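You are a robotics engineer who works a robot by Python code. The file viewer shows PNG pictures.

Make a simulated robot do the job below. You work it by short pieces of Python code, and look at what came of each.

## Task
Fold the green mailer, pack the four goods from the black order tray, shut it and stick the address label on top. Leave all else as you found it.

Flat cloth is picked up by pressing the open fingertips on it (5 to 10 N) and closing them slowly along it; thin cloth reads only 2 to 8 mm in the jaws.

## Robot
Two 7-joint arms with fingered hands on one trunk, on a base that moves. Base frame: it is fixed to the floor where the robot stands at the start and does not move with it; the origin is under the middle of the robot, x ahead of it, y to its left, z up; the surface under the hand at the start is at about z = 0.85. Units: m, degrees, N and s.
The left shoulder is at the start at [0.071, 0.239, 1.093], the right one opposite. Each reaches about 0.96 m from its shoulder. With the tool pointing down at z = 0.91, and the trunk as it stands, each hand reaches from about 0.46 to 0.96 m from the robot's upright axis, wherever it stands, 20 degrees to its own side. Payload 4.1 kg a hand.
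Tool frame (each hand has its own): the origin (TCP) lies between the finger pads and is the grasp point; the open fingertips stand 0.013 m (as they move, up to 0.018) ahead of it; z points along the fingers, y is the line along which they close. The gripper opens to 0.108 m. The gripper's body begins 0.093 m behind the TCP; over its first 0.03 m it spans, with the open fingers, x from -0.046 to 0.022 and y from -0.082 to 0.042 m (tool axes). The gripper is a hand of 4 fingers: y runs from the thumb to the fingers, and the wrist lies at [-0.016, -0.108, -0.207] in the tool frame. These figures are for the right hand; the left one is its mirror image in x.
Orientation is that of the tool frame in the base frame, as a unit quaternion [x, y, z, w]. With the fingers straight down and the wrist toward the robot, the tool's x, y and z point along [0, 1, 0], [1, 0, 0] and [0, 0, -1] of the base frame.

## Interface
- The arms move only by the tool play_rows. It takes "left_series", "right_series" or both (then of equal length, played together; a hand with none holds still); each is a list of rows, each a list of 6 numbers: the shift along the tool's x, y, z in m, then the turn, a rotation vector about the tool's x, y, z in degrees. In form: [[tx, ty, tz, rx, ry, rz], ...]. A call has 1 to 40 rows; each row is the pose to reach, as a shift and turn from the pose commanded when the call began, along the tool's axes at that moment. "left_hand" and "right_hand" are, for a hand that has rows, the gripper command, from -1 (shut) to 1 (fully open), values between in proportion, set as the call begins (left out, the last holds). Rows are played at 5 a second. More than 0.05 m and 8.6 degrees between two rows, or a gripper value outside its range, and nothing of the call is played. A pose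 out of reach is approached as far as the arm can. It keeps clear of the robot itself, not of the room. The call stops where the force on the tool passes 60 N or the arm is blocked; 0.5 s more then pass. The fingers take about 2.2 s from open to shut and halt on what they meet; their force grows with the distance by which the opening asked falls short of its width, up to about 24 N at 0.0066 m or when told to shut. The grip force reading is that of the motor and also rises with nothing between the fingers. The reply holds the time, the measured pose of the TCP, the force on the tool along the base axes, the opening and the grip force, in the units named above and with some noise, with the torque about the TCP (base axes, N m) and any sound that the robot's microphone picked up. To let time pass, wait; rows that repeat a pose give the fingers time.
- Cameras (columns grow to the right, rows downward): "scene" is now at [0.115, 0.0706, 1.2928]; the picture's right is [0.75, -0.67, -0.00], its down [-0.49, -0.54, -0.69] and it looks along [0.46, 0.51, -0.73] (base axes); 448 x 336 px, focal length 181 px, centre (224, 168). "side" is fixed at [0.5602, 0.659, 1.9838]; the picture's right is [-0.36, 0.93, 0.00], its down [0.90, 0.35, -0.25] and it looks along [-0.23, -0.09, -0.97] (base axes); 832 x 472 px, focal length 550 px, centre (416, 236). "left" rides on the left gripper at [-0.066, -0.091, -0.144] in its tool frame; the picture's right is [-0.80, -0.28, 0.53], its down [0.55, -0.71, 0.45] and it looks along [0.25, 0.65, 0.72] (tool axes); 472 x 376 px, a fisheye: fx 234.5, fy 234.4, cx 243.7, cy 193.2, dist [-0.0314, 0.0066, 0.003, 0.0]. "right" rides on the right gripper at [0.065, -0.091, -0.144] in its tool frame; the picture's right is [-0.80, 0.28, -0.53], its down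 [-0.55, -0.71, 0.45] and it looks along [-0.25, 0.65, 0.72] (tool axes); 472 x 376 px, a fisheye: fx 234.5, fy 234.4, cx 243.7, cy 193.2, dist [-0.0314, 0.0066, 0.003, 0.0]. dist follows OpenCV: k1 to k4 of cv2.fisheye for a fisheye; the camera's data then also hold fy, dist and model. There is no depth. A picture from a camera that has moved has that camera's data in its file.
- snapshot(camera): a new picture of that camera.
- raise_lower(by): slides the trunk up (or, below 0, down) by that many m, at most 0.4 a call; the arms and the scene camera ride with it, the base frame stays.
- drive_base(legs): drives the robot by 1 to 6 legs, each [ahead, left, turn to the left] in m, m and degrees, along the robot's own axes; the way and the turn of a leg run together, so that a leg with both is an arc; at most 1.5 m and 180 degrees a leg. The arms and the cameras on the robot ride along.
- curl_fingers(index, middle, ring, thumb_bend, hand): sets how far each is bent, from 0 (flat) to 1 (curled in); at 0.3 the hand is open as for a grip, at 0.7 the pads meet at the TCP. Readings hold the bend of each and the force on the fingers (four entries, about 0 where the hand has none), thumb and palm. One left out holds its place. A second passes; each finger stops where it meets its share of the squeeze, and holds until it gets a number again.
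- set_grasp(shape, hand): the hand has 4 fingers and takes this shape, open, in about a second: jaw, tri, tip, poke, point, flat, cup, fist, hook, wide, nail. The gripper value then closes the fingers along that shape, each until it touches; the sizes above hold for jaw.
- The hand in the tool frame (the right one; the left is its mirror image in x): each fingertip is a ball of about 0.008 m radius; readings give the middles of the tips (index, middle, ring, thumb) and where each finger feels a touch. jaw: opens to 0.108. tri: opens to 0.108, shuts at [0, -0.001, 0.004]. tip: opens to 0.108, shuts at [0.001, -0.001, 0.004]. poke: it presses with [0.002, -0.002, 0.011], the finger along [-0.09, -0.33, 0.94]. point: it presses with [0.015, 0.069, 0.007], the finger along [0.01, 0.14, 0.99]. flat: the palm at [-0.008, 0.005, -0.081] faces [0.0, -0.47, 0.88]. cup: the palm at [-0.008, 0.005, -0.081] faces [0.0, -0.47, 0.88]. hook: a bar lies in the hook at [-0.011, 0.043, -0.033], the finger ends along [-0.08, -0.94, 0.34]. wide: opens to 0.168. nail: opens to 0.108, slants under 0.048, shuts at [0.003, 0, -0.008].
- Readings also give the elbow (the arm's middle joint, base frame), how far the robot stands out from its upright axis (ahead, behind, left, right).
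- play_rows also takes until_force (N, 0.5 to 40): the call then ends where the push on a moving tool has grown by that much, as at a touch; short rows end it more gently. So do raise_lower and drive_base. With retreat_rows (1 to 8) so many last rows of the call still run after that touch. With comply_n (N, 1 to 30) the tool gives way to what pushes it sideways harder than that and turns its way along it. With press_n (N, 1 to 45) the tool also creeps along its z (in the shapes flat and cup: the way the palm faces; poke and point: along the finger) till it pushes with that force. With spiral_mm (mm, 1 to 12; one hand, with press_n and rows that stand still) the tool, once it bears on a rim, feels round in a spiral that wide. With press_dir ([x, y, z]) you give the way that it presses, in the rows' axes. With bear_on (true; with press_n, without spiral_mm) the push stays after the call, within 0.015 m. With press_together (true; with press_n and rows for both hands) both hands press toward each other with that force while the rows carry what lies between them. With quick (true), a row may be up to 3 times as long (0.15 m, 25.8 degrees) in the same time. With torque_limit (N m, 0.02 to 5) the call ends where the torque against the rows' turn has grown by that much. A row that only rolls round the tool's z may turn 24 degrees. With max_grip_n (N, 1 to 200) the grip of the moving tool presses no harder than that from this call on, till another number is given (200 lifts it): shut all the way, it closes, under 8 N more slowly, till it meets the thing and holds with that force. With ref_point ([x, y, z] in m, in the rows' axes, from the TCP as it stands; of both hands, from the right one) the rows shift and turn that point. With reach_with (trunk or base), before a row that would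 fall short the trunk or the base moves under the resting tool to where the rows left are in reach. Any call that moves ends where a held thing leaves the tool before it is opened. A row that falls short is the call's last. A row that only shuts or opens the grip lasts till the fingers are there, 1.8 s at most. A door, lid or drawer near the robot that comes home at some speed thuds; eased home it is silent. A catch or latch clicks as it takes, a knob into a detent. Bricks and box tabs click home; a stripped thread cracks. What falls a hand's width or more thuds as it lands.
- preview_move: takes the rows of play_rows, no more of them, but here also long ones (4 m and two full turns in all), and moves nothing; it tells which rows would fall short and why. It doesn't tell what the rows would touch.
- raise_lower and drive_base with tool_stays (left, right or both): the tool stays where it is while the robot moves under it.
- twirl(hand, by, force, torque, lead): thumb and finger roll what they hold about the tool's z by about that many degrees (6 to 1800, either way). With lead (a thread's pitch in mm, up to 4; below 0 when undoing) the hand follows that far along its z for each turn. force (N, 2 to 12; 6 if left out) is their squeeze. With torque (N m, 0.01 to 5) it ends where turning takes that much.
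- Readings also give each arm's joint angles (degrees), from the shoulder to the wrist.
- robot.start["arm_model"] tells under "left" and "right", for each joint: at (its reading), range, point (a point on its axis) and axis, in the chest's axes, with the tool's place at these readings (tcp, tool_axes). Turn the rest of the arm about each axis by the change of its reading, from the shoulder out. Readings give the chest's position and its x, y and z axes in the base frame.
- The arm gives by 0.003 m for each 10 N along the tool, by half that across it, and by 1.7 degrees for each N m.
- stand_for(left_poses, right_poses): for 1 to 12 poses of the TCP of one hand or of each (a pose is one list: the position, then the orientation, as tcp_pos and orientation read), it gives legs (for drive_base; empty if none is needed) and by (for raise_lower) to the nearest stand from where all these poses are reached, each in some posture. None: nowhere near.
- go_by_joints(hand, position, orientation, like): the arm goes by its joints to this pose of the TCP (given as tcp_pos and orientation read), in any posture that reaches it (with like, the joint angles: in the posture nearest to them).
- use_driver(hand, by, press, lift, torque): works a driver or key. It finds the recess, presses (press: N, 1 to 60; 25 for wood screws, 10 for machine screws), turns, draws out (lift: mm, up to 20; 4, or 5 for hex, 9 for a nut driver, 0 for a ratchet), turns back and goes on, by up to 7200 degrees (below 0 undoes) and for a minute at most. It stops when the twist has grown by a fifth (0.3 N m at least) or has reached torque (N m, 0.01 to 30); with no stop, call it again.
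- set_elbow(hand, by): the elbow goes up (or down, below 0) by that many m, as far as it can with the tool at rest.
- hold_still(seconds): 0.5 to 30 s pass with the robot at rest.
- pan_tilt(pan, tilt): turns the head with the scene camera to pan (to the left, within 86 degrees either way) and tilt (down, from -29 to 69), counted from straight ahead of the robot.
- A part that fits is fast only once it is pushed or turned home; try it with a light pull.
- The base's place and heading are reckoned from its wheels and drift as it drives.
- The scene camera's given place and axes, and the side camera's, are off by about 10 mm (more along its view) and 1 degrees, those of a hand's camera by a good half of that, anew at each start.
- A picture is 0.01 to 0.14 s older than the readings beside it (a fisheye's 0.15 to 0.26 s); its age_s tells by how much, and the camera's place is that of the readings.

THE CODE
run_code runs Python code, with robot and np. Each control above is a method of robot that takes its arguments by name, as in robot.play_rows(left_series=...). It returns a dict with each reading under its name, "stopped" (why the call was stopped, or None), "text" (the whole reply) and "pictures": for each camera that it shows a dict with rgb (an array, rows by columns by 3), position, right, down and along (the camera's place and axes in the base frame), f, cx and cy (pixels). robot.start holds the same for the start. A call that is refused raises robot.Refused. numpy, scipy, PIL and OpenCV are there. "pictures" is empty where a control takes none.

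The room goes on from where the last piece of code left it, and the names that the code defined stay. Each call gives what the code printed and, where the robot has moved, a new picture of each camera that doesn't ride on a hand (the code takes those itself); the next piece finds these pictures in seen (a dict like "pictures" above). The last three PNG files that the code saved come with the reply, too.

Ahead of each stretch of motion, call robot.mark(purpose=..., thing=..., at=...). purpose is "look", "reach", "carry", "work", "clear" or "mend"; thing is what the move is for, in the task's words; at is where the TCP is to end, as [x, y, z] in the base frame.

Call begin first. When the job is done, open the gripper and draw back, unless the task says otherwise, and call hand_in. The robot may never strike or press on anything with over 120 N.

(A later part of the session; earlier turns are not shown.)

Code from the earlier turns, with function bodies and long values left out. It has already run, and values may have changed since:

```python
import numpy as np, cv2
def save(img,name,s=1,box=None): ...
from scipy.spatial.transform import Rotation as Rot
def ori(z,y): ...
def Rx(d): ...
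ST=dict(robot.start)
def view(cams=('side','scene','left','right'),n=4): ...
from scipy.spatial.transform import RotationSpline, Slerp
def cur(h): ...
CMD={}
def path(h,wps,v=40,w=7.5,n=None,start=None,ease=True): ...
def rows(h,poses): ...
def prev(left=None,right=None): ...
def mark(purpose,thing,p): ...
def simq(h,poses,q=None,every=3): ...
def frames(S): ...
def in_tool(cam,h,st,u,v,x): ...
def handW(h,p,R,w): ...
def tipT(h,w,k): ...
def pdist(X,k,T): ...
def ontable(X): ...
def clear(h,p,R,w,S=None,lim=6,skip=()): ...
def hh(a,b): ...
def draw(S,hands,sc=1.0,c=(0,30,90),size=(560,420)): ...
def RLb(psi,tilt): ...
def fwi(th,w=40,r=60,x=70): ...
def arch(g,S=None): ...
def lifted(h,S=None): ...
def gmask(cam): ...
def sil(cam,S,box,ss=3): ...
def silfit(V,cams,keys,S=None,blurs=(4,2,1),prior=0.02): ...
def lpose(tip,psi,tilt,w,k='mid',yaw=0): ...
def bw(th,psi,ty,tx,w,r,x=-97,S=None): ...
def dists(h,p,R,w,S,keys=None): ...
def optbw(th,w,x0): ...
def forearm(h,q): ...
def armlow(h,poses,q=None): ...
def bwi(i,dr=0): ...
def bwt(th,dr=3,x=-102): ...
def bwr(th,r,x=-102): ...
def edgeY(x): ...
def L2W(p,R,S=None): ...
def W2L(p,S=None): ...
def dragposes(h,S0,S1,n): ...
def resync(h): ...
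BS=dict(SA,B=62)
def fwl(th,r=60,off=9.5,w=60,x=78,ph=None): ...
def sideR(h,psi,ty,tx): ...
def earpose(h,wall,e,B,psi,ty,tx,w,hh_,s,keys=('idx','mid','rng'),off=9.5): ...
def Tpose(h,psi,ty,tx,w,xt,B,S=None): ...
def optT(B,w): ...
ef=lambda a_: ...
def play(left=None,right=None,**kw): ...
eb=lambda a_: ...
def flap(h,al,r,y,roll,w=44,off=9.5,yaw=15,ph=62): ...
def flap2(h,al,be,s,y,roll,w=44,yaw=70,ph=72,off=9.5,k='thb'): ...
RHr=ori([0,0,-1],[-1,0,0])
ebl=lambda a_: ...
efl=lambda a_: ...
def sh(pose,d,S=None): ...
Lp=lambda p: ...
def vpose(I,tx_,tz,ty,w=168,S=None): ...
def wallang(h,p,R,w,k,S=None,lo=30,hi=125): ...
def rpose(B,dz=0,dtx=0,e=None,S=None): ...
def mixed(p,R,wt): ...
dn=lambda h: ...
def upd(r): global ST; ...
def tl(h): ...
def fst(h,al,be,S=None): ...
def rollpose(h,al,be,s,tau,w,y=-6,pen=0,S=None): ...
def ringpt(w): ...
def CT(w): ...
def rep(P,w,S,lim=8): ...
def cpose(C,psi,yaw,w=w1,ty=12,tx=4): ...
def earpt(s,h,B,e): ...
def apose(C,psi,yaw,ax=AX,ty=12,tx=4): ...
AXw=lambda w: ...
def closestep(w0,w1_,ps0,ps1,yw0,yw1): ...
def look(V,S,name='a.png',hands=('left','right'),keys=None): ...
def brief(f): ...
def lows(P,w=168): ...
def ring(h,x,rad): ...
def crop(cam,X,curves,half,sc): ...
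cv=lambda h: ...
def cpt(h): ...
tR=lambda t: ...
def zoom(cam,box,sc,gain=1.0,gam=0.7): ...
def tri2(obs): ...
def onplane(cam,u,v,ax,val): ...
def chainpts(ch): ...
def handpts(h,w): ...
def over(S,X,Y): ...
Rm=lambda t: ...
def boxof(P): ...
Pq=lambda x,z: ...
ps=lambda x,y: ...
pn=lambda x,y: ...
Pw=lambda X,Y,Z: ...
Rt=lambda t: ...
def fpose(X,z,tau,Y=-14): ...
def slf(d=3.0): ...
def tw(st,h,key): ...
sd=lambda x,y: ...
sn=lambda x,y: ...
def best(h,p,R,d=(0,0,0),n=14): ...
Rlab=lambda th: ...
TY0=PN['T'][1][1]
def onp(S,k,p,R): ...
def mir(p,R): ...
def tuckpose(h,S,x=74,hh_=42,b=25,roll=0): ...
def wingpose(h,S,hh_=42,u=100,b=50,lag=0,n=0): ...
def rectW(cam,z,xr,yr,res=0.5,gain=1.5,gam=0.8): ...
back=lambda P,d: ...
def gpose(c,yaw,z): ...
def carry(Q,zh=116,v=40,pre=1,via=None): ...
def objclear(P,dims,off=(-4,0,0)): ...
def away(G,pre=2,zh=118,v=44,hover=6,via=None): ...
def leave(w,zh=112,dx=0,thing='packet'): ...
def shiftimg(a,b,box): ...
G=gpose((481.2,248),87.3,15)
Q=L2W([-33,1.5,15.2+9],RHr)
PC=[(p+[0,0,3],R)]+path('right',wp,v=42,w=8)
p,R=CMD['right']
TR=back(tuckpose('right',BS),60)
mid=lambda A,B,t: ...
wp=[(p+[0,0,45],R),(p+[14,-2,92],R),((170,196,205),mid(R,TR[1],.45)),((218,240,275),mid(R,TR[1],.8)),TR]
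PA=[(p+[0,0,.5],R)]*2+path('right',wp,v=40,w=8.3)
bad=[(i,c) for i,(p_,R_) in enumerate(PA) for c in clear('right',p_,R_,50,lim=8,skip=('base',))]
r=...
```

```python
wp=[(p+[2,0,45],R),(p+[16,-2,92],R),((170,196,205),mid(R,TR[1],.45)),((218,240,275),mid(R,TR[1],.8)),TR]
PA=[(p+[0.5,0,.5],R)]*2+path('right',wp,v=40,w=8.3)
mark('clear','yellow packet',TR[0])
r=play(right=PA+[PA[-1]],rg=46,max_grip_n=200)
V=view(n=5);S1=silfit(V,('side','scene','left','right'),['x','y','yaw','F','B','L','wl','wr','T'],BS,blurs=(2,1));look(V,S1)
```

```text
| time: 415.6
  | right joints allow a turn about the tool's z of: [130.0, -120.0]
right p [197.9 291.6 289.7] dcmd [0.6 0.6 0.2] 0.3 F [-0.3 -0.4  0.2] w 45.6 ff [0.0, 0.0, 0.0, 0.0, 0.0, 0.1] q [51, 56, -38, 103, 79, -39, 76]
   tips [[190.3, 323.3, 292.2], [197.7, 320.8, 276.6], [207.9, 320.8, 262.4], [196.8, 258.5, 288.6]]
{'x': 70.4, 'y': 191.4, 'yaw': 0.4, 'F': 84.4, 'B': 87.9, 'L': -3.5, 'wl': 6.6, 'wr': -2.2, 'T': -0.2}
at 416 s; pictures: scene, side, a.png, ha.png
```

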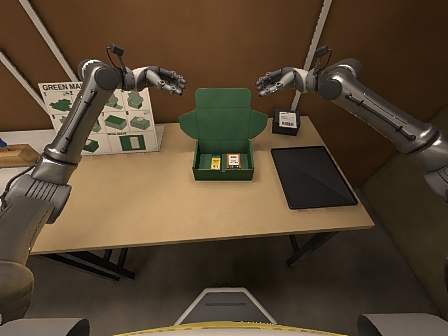

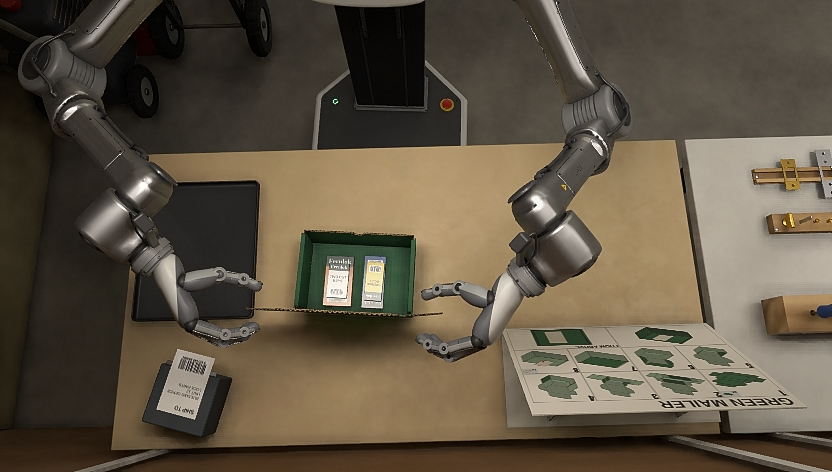

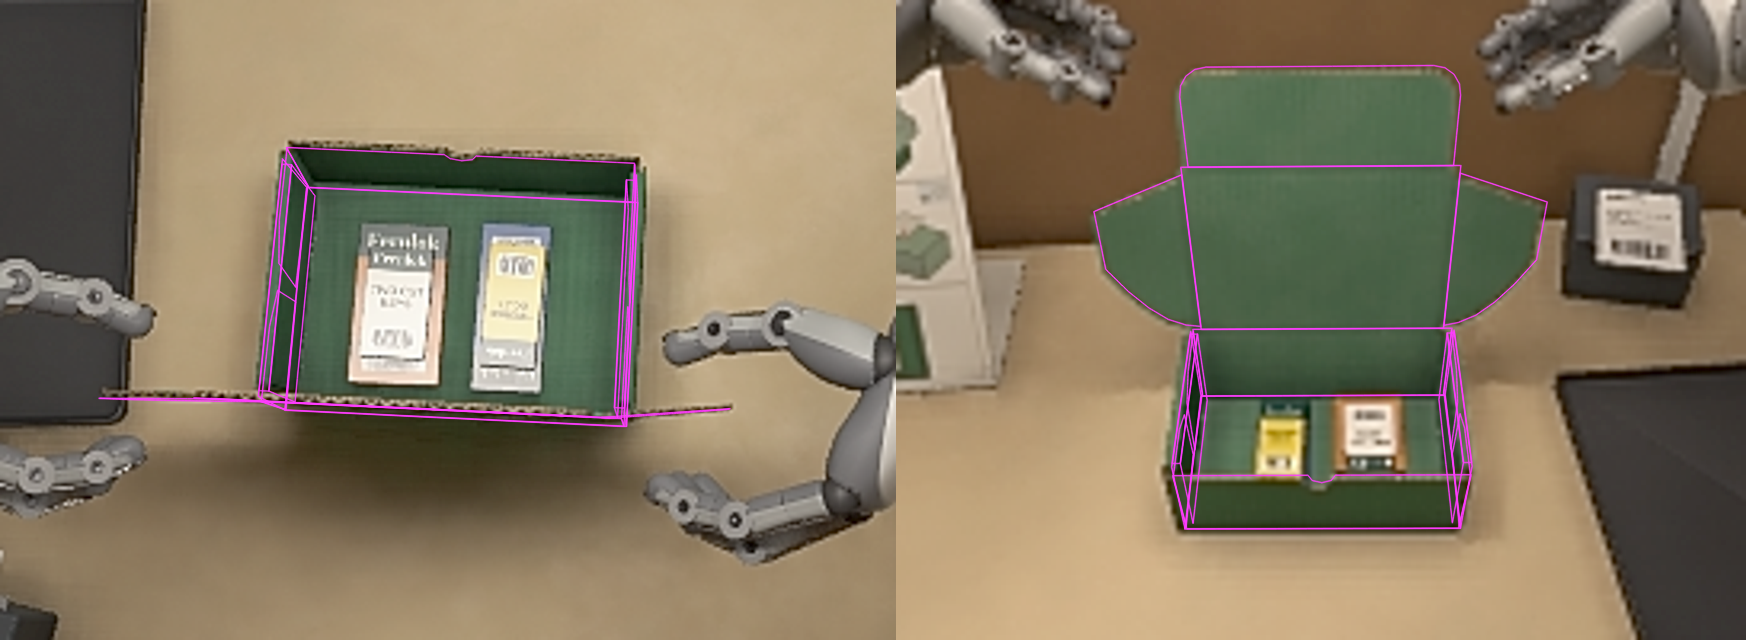

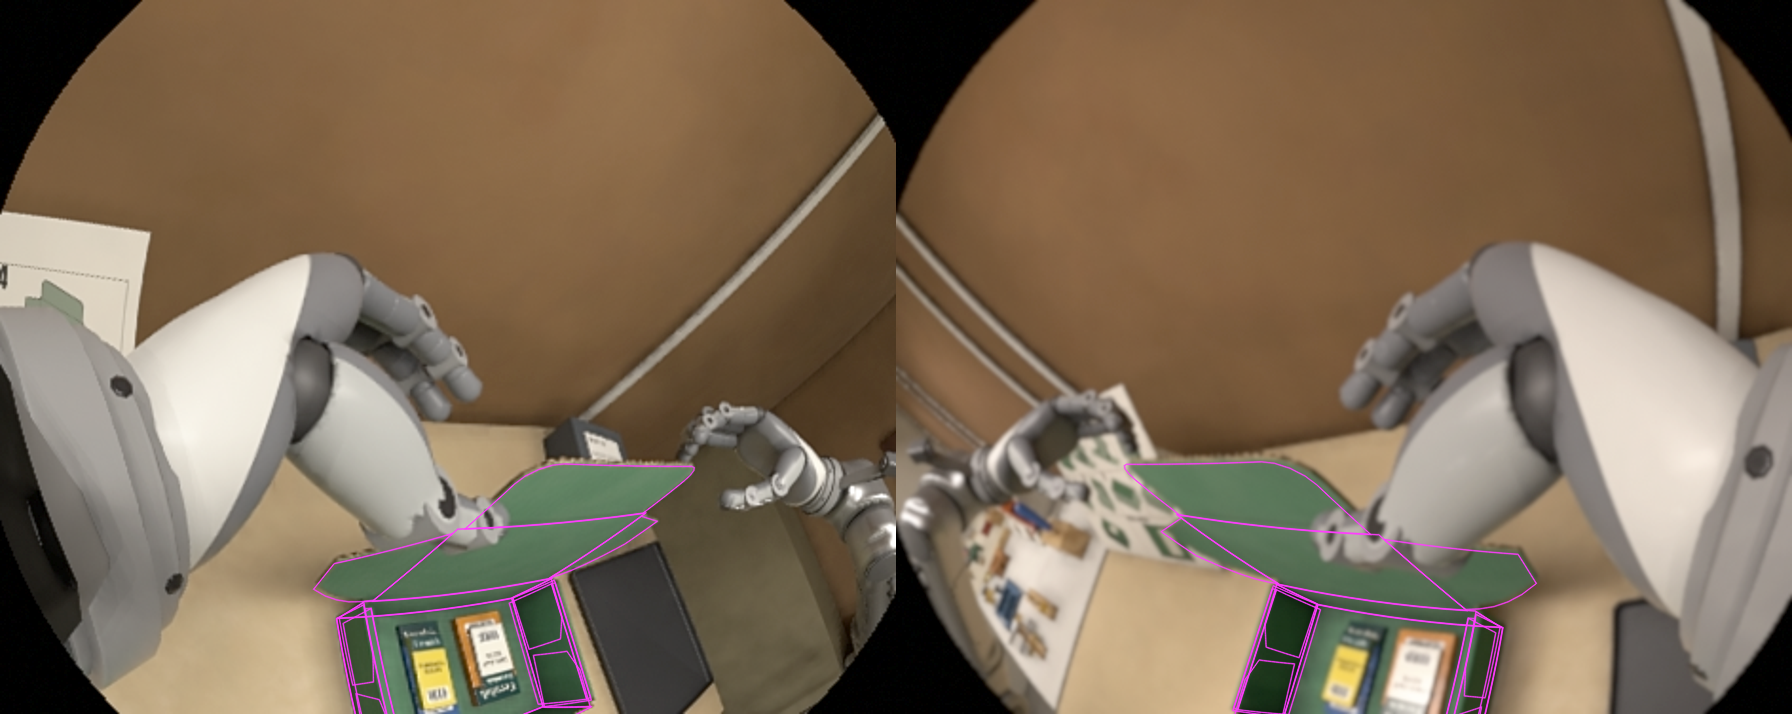

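```python
BS.update(x=70.0,y=191.8,yaw=0.3,F=84.4,B=87,L=-2.7,wl=8,wr=-1,T=0)
def tuckfold(h,S,phis,lead=10,down=1.0,**k):
    o=[]
    for ph in phis:
        p,R=tuckpose(h,dict(S,T=ph),roll=lead*min(1,ph/12),**k);o.append((p-[0,0,down*min(1,ph/5)],R))
    return o
phis=[0,1.5,5,10,17,25,33,41,49,57,65,73,81,89,96,101,104]
for h in('left','right'):
    P=tuckfold(h,BS,phis);print(h)
    for ph,(p,R) in list(zip(phis,P))[::2]: print(ph,p.round(),clear(h,p,R,4,dict(BS,T=ph),lim=10,skip=('T',)),'wrist',(p+R@[-16 if h=='right' else 16,-108,-207]).round())
    q=simq(h,P,every=2);print(armlow(h,P))
prev(left=tuckfold('left',BS,phis),right=tuckfold('right',BS,phis))
S=dict(BS,T=104)
save(np.vstack([draw(BS,[(h,*tuckpose(h,BS),4) for h in('left','right')],0.8,(70,220,190),(640,400)),draw(S,[(h,*tuckfold(h,BS,[104])[0],4) for h in('left','right')],0.8,(70,220,190),(640,400))]),'d.png')
```

```text
left
0 [ -5. 288. 264.] [] wrist [-198.  187.  348.]
5 [ -4. 284. 263.] [] wrist [-198.  171.  330.]
17 [ -4. 276. 263.] [] wrist [-198.  147.  291.]
33 [ -4. 265. 259.] [] wrist [-198.  133.  251.]
49 [ -4. 255. 252.] [] wrist [-198.  131.  209.]
65 [ -4. 248. 243.] [] wrist [-198.  140.  168.]
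81 [ -4. 243. 232.] [] wrist [-198.  161.  130.]
96 [ -4. 242. 221.] [] wrist [-198.  188.  102.]
104 [ -4. 242. 215.] [] wrist [-198.  206.   90.]
0 [45, 34, -21, 100, 66, -57, 70] elbow [-329.  -92.  194.] 
2 [41, 33, -21, 103, 62, -51, 64] elbow [-329. -106.  175.] 
4 [35, 32, -21, 106, 58, -37, 51] elbow [-328. -134.  145.] 
6 [32, 33, -23, 107, 61, -22, 35] elbow [-337. -157.  132.] 
8 [39, 48, -45, 106, 79, 11, 16] elbow [-404. -144.  208.] 
10 [43, 49, -59, 99, 61, 34, 22] elbow [-402. -130.  223.] 
12 [45, 45, -65, 89, 49, 51, 21] elbow [-381. -117.  213.] 
14 [47, 40, -68, 76, 40, 66, 17] elbow [-351. -100.  203.] 
16 [48, 37, -69, 68, 36, 75, 15] elbow [-331.  -89.  199.] 
[151, 146, 133, 116, 102, 93, 90, 100, 162, 153, 124, 97, 73, 52, 35, 24, 18]
right
0 [143. 289. 264.] [] wrist [338. 190. 348.]
5 [144. 285. 263.] [] wrist [338. 174. 330.]
17 [144. 276. 263.] [] wrist [339. 150. 291.]
33 [144. 265. 259.] [] wrist [339. 136. 251.]
49 [144. 256. 252.] [] wrist [339. 134. 209.]
65 [144. 249. 243.] [] wrist [339. 143. 168.]
81 [144. 244. 232.] [] wrist [339. 163. 130.]
96 [144. 243. 221.] [] wrist [338. 191. 102.]
104 [144. 243. 215.] [] wrist [338. 209.  90.]
0 [52, 49, -42, 103, 68, -38, 83] elbow [546. -73. 270.] 
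2 [48, 48, -41, 105, 59, -32, 82] elbow [548. -86. 248.] 
4 [40, 45, -38, 107, 43, -21, 76] elbow [ 541. -111.  202.] 
6 [34, 41, -36, 106, 33, -9, 67] elbow [ 529. -133.  164.] 
8 [31, 38, -36, 102, 27, 6, 58] elbow [ 517. -148.  140.] 
10 [30, 36, -38, 95, 22, 23, 49] elbow [ 506. -151.  129.] 
12 [32, 33, -41, 85, 17, 41, 40] elbow [ 489. -141.  126.] 
14 [35, 30, -43, 73, 13, 59, 33] elbow [ 466. -122.  129.] 
16 [38, 29, -44, 66, 11, 69, 28] elbow [ 451. -108.  134.] 
[227, 221, 206, 184, 163, 143, 127, 111, 98, 86, 76, 67, 57, 39, 24, 15, 10]
every row is in reach
left fingertips at the last pose, as now bent (base frame): [[0.441, 0.548, 1.097], [0.454, 0.561, 1.102], [0.463, 0.575, 1.106], [0.469, 0.563, 1.037]]
right fingertips at the last pose, as now bent (base frame): [[0.482, 0.422, 1.096], [0.498, 0.419, 1.101], [0.515, 0.414, 1.107], [0.511, 0.425, 1.039]]
at 416 s; pictures: scene, side, d.png
```

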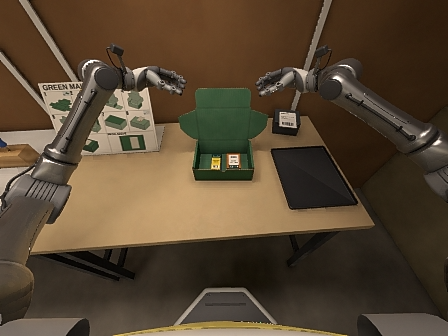

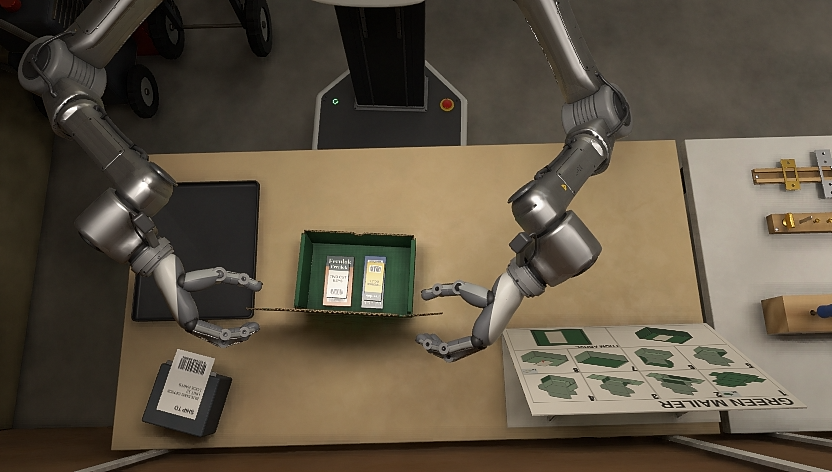

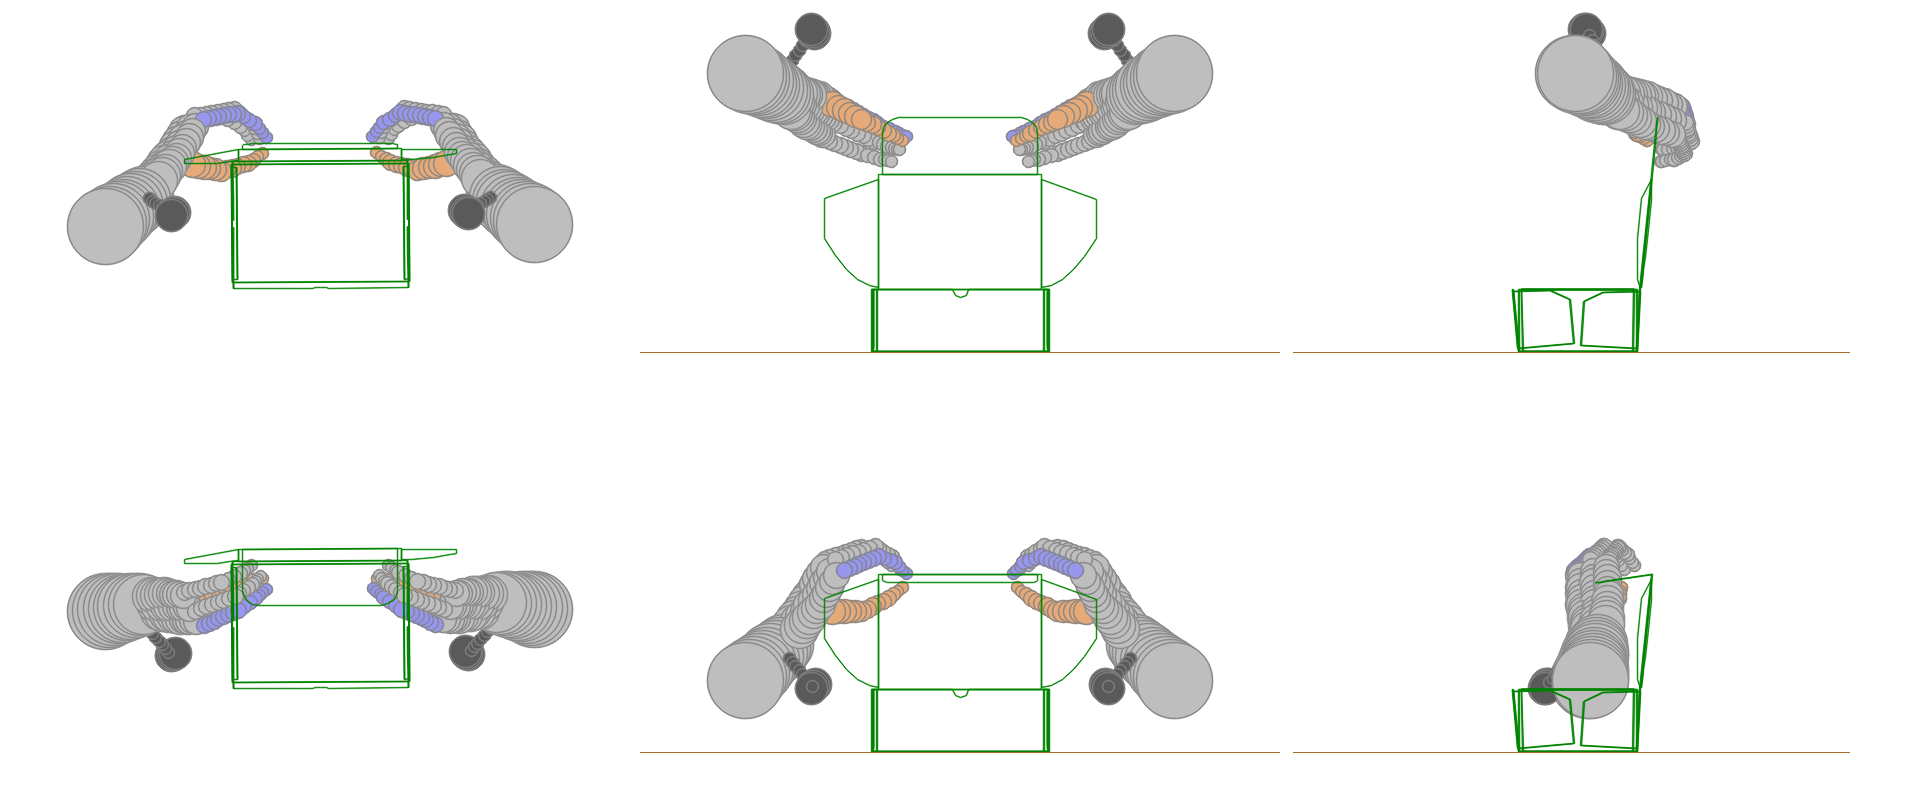

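```python
def tuckpose(h,S,x=75,hh_=43,b=25,roll=0,g=13):
    b=np.radians(b);p,R=np.array([x,TY0+hh_,0]),Rx(roll)@ori([-np.cos(b),-np.sin(b),0],[0,0,-1])@Rx(g)
    if h=='left': p,R=mir(p,R)
    return onp(S,'T',p,R)
for h in('left','right'):
    P=tuckfold(h,BS,phis);print(h)
    for ph,(p,R) in list(zip(phis,P))[::4]: print(ph,p.round(),clear(h,p,R,4,dict(BS,T=ph),lim=10),'wrist',(p+R@[-16 if h=='right' else 16,-108,-207]).round())
    q=simq(h,P,every=2);print(armlow(h,P))
    X,r_,N=handW(h,*P[0],4);d=pdist(X,'T',frames(BS))-r_;print({n:round(float(min(d[i] for i in range(len(N)) if N[i]==n)),1) for n in('thb1','thb2','thbT','idx2','idxT','midT','rngT','rng2')})
```

```text
left
0 [ -6. 288. 265.] ['T:midT 0'] wrist [-217.  237.  352.]
17 [ -5. 275. 264.] ['T:idxT -1'] wrist [-217.  190.  318.]
49 [ -5. 254. 253.] ['T:idxT -2'] wrist [-216.  153.  254.]
81 [ -5. 242. 232.] ['T:idxT -2'] wrist [-216.  156.  181.]
104 [ -5. 241. 215.] ['T:idxT -2'] wrist [-217.  182.  134.]
0 [51, 34, -20, 88, 86, -64, 55] elbow [-323.  -66.  227.] 
2 [48, 34, -19, 92, 83, -59, 49] elbow [-327.  -79.  210.] 
4 [42, 33, -17, 98, 79, -50, 36] elbow [-330. -104.  179.] 
6 [37, 32, -15, 103, 79, -42, 20] elbow [-328. -128.  151.] 
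8 [32, 30, -13, 104, 87, -36, -3] elbow [-323. -149.  129.] 
10 [29, 25, -8, 102, 102, -38, -33] elbow [-302. -164.  105.] 
12 [28, 18, 0, 96, 113, -48, -61] elbow [-263. -171.   84.] 
14 [29, 13, 7, 89, 120, -60, -83] elbow [-232. -165.   79.] 
16 [30, 11, 10, 84, 122, -67, -94] elbow [-220. -157.   81.] 
[184, 179, 168, 152, 136, 122, 109, 97, 86, 75, 64, 54, 47, 43, 41, 41, 41]
{'thb1': 7.7, 'thb2': 3.6, 'thbT': 1.5, 'idx2': 6.2, 'idxT': 0.0, 'midT': 0.0, 'rngT': 0.9, 'rng2': 7.0}
right
0 [144. 289. 265.] ['T:midT 0'] wrist [356. 240. 352.]
17 [145. 276. 264.] ['T:idxT -1'] wrist [357. 193. 318.]
49 [145. 255. 253.] ['T:idxT -2'] wrist [357. 156. 254.]
81 [145. 243. 232.] ['T:idxT -2'] wrist [357. 159. 181.]
104 [145. 242. 215.] ['T:idxT -2'] wrist [357. 185. 134.]
0 [58, 49, -41, 91, 99, -45, 57] elbow [532. -51. 298.] 
2 [55, 49, -41, 95, 94, -39, 53] elbow [541. -62. 286.] 
4 [49, 50, -40, 101, 85, -28, 45] elbow [553. -83. 261.] 
6 [44, 50, -39, 105, 80, -18, 33] elbow [ 559. -103.  236.] 
8 [41, 50, -38, 107, 98, -9, 1] elbow [ 565. -116.  224.] 
10 [31, 35, -17, 104, 110, -25, -35] elbow [ 508. -145.  135.] 
12 [27, 23, -5, 98, 118, -40, -63] elbow [ 449. -160.   91.] 
14 [27, 16, 3, 91, 123, -55, -85] elbow [ 409. -158.   78.] 
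16 [28, 14, 6, 86, 126, -62, -96] elbow [ 393. -151.   79.] 
[256, 252, 244, 231, 219, 207, 196, 192, 186, 142, 108, 85, 69, 57, 51, 48, 47]
{'thb1': 7.7, 'thb2': 3.6, 'thbT': 1.5, 'idx2': 6.2, 'idxT': 0.0, 'midT': 0.0, 'rngT': 0.9, 'rng2': 7.0}
at 416 s; pictures: none, as the robot has not moved
```

```python
TP={h:tuckpose(h,BS) for h in('left','right')}
A={h:path(h,[(back(TP[h],30)[0]*[1,0,1]+[0,TP[h][0][1]+1,0],TP[h][1]),TP[h]],v=22,n=6) for h in TP}
bad=[(h,i,c) for h in A for i,(p_,R_) in enumerate(A[h]) for c in clear(h,p_,R_,26,lim=6)];print(bad)
if not bad:
    mark('reach','tuck flap of the lid (both ends)',TP['right'][0])
    r=play(left=A['left'],right=A['right'],lg=26,rg=26,quiet=True)
    r=play(left=[TP['left']]*5,right=[TP['right']]*5,lg=0,rg=0,max_grip_n=200)
    for h in TP: print(h,tw(ST,h,'touch'))
```

```text
[]
  | time: 419.5
  | left_touch: [[-0.009, 0.0011, 0.0052], [0.0089, 0.0006, 0.0054], [0.0265, -0.0018, 0.0006], [-0.0018, -0.0041, 0.0019]]
  | right_touch: [[0.0084, 0.0016, 0.0047], [-0.0103, 0.0006, 0.0047], [-0.0275, -0.0006, 0.0012], [0.0012, -0.0029, 0.0023]]
  | left joints allow a turn about the tool's z of: [80.0, -100.0]
  | right joints allow a turn about the tool's z of: [100.0, -90.0]
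left p [ -4.5 286.5 264.9] dcmd [ 1.  -1.6 -0.3] 0.3 F [0.6 0.6 0. ] w 0.2 ff [15.6, 4.6, 1.9, 0.0, 21.2, 0.0] q [50, 34, -19, 90, 84, -64, 56]
   tips [[5.0, 290.9, 270.6], [-4.6, 289.5, 253.9], [-16.1, 287.8, 239.6], [-3.7, 277.0, 266.4]]
right p [142.6 288.4 265.7] dcmd [-1.9 -0.5  0.5] 0.2 F [-1.5  0.3  1.3] w 0.0 ff [11.9, 6.5, 2.6, 0.1, 21.4, 0.0] q [56, 48, -39, 92, 97, -46, 58]
   tips [[134.0, 293.7, 270.6], [142.7, 291.7, 253.9], [152.7, 290.0, 240.6], [141.6, 280.5, 267.1]]
left [[4.1, 287.1, 270.8], [-3.4, 284.9, 254.7], [-15.5, 282.3, 241.1], [-2.9, 282.3, 266.5]]
right [[134.6, 289.4, 271.1], [142.7, 286.8, 254.5], [153.3, 285.0, 240.6], [140.7, 285.1, 266.5]]
at 420 s; pictures: scene, side
```

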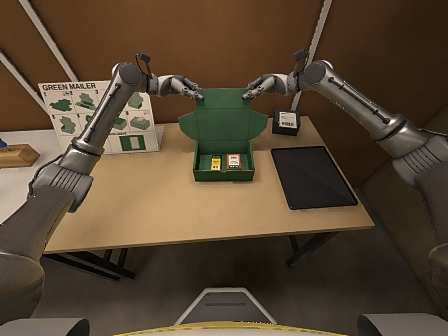

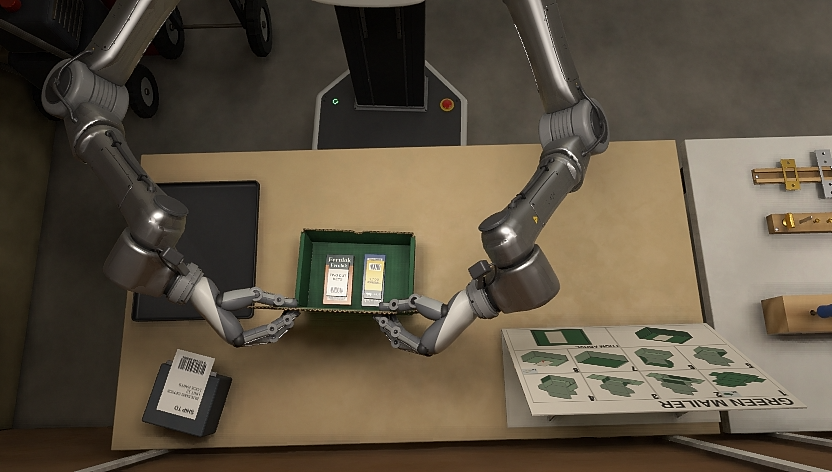

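```python
BS.update(y=190.0)
F_={h:tuckfold(h,BS,phis,down=1.5) for h in('left','right')}
mark('work','tuck flap of the lid (crease it)',F_['right'][-1][0])
r=play(left=F_['left'][1:9],right=F_['right'][1:9])
V=view(n=3);S1=silfit(V,('side','scene','left','right'),['x','y','yaw','B','L','T'],dict(BS,T=45),blurs=(4,2,1));look(V,S1)
```

```text
Traceback (most recent call last):
  File "code227", line 4, in <module>
    r=play(left=F_['left'][1:9],right=F_['right'][1:9])
  File "code54", line 4, in play
    r=_play(left=left,right=right,**kw)
  File "code13", line 48, in play
    r=upd(robot.play_rows(**a,**kw))
          ~~~~~~~~~~~~~~~^^^^^^^^^^
Refused: row 3 steps farther than a row can; nothing moved
at 420 s; pictures: scene, side
```

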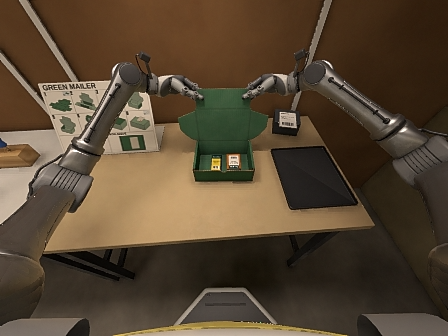

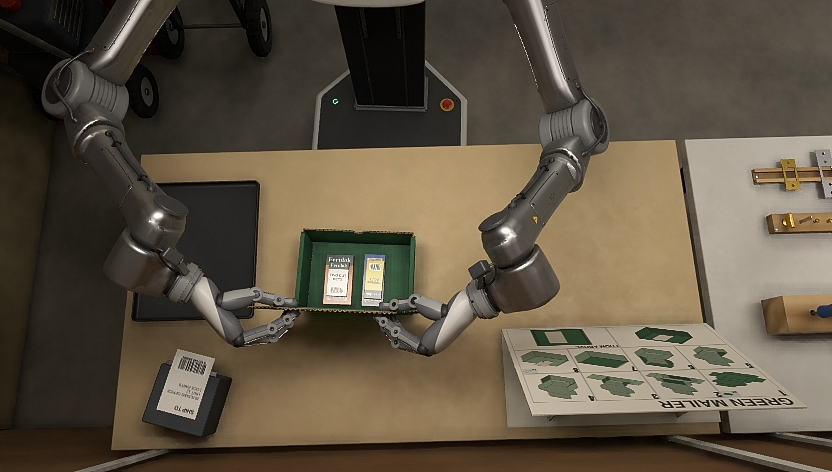

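```python
BS.update(y=191.0)
phis=[0,1.5,5,9,14,21,28.5,36,43.5,50,56,63,71,79,87,94,100,104]
F_={h:tuckfold(h,BS,phis,down=1.5) for h in('left','right')}
r=play(left=F_['left'][1:10],right=F_['right'][1:10])
V=view(n=3);S1=silfit(V,('side','scene','left','right'),['x','y','yaw','B','L','T'],dict(BS,T=45),blurs=(4,2,1));look(V,S1)
```

```text
| time: 421.9
  | left_touch: [[-0.0092, 0.001, 0.007], [0.0088, -0.0008, 0.0044], [0.0269, -0.0026, -0.0003], [-0.0016, -0.0042, 0.0016]]
  | right_touch: [[0.015, 0.001, 0.0052], [-0.009, -0.0008, 0.0046], [-0.027, -0.0043, -0.0006], [0.0004, -0.0044, 0.0018]]
  | left joints allow a turn about the tool's z of: [170.0, -160.0]
  | right joints allow a turn about the tool's z of: [0.0, 0.0]
left p [ -5.3 253.2 252.4] dcmd [-0.   0.1  0.7] 0.6 F [ 5.4 -1.9 -1.2] w 0.2 ff [14.1, 3.8, 2.2, 0.0, 21.7, 0.0] q [32, 29, -12, 105, 86, -37, -3]
   tips [[3.7, 252.1, 258.0], [-7.3, 263.1, 248.7], [-17.2, 273.8, 239.8], [-4.5, 247.0, 245.0]]
right p [144.9 255.4 251.6] dcmd [ 0.2  1.6 -0.1] 0.3 F [-4.6  1.7  3.4] w 0.0 ff [22.7, 4.7, 1.2, 0.0, 25.9, 0.0] q [38, 47, -33, 107, 95, -13, 2]
   tips [[134.6, 249.0, 260.5], [144.0, 266.3, 247.4], [157.3, 277.7, 238.7], [143.2, 250.2, 244.2]]
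{'x': 71.6, 'y': 192.5, 'yaw': 0.8, 'B': 87.2, 'L': -2.4, 'T': 56.9}
at 422 s; pictures: scene, side, a.png, ha.png
```

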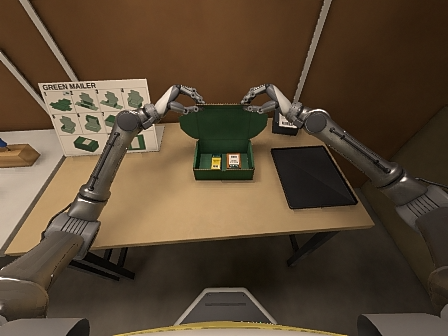

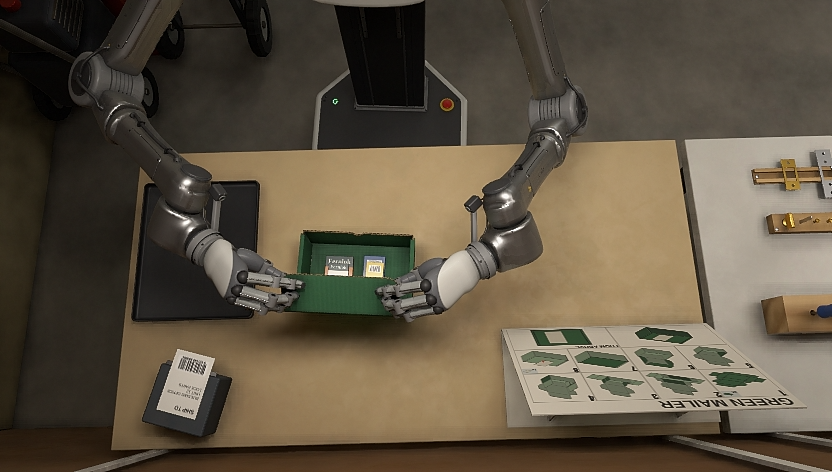

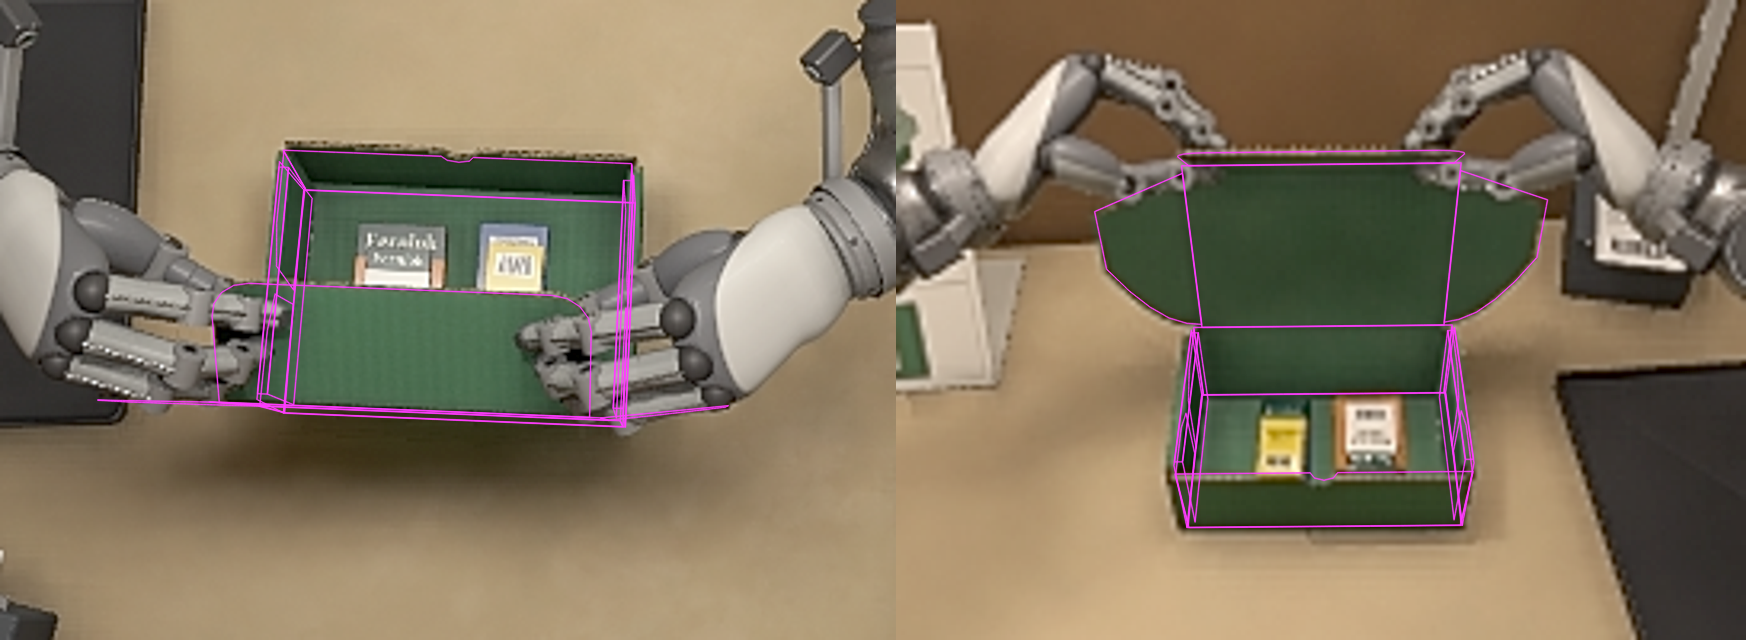

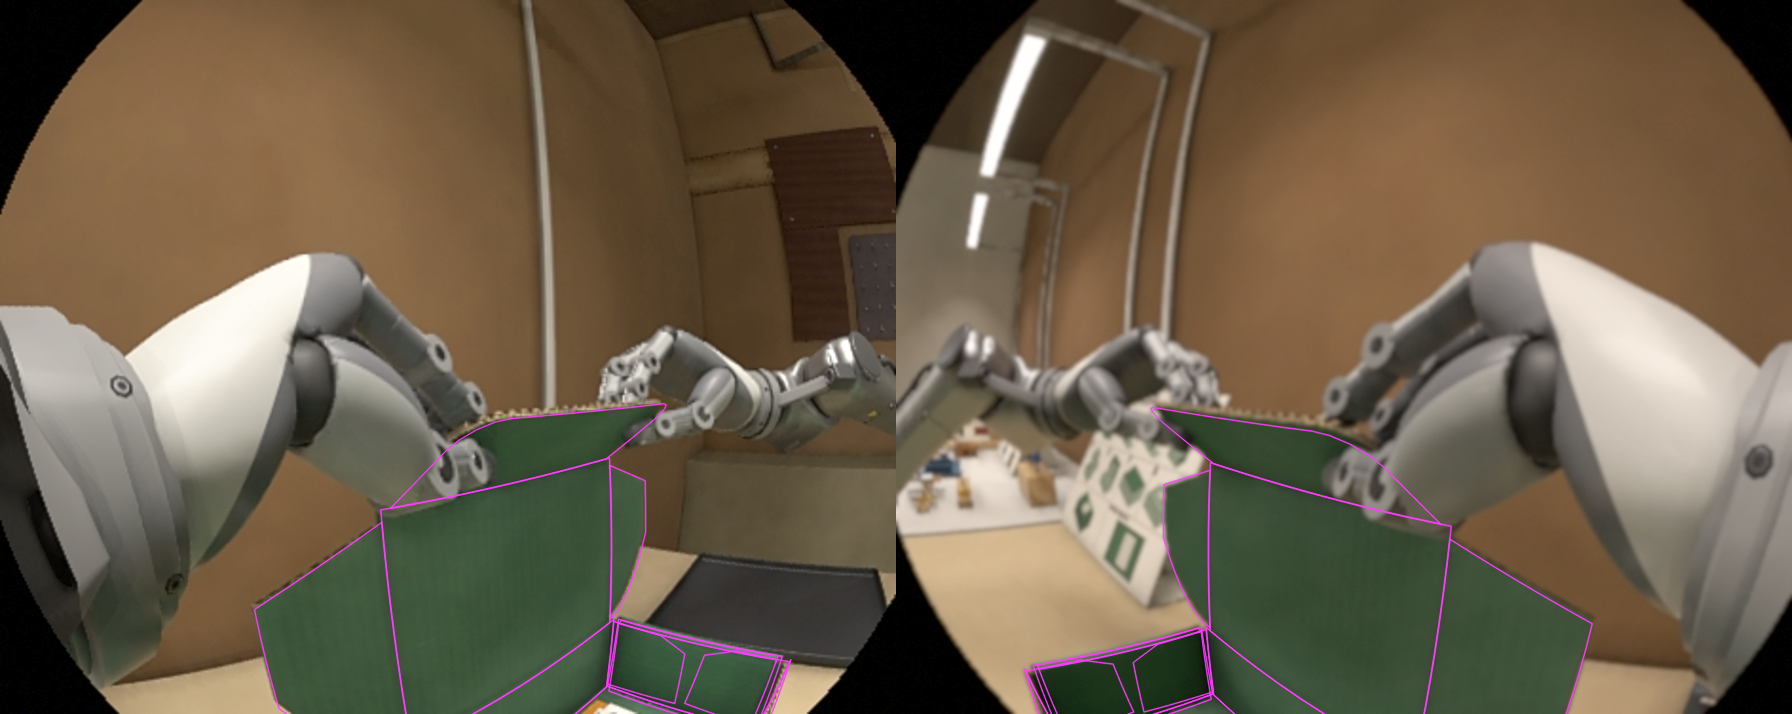

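```python
ph2=[54,60,67,74.5,82,89,95,99,100]
G_={h:[ (lambda P:(P[0]-[0,0,1.0],P[1]))(tuckpose(h,dict(BS,T=ph),roll=np.interp(ph,[50,100],[10,5]))) for ph in ph2] for h in('left','right')}
for h in G_: simq(h,G_[h],every=4);print(armlow(h,G_[h]))
txt=robot.preview_move(left_series=rows('left',G_['left']),right_series=rows('right',G_['right']))['text'];print(txt)
if 'every row is in reach' in txt:
    r=play(left=G_['left'],right=G_['right'])
    V=view(n=3);S1=silfit(V,('side','scene','left','right'),['x','y','yaw','B','L','T'],dict(BS,T=102),blurs=(4,2,1));look(V,S1)
```

```text
0 [31, 28, -11, 104, 91, -37, -11] elbow [-314. -156.  120.] 
4 [27, 18, 0, 97, 111, -47, -58] elbow [-263. -173.   84.] 
8 [28, 13, 7, 89, 119, -60, -82] elbow [-229. -167.   78.] 
[78, 70, 62, 54, 48, 44, 42, 41, 41]
0 [36, 44, -30, 106, 100, -15, -9] elbow [ 547. -128.  187.] 
4 [27, 24, -6, 99, 116, -39, -60] elbow [ 455. -161.   94.] 
8 [27, 16, 2, 91, 123, -54, -84] elbow [ 410. -160.   78.] 
[153, 129, 105, 86, 72, 61, 54, 51, 50]
every row is in reach
left fingertips at the last pose, as now bent (base frame): [[0.45, 0.55, 1.074], [0.462, 0.564, 1.076], [0.471, 0.579, 1.077], [0.454, 0.559, 1.061]]
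right fingertips at the last pose, as now bent (base frame): [[0.486, 0.423, 1.073], [0.51, 0.42, 1.076], [0.527, 0.413, 1.077], [0.501, 0.418, 1.061]]
  | time: 424.2
  | left_touch: [[-0.01, 0.0014, 0.0062], [0.0091, -0.0017, 0.0043], [0.0275, -0.003, -0.0005], [-0.0014, -0.0041, 0.0026]]
  | right_touch: [[0.0073, 0.0019, 0.0045], [-0.0089, 0.0001, 0.0049], [-0.027, -0.0026, 0.0009], [0.0008, -0.0028, 0.0028]]
  | left joints allow a turn about the tool's z of: [130.0, -40.0]
  | right joints allow a turn about the tool's z of: [90.0, -140.0]
left p [ -5.2 240.6 220.8] dcmd [0.1 0.4 2.6] 0.3 F [3.2 1.9 2.1] w 0.2 ff [16.9, 4.1, 2.0, 0.0, 21.0, 0.0] q [28, 12, 8, 90, 118, -60, -81]
   tips [[3.6, 234.4, 223.4], [-6.5, 251.9, 225.2], [-16.7, 265.5, 226.9], [-4.4, 241.5, 211.2]]
right p [143.8 241.4 219.3] dcmd [-0.9  0.5  1.1] 0.2 F [-2.9 -1.4  2.7] w 0.0 ff [14.6, 6.7, 2.5, 0.1, 21.1, 0.1] q [27, 16, 3, 92, 122, -55, -84]
   tips [[135.5, 236.4, 223.9], [142.6, 250.9, 225.3], [155.0, 266.2, 226.1], [142.8, 243.1, 210.7]]
{'x': 71.2, 'y': 192.2, 'yaw': 0.6, 'B': 87.2, 'L': -3.4, 'T': 102.4}
at 424 s; pictures: scene, side, a.png, ha.png
```

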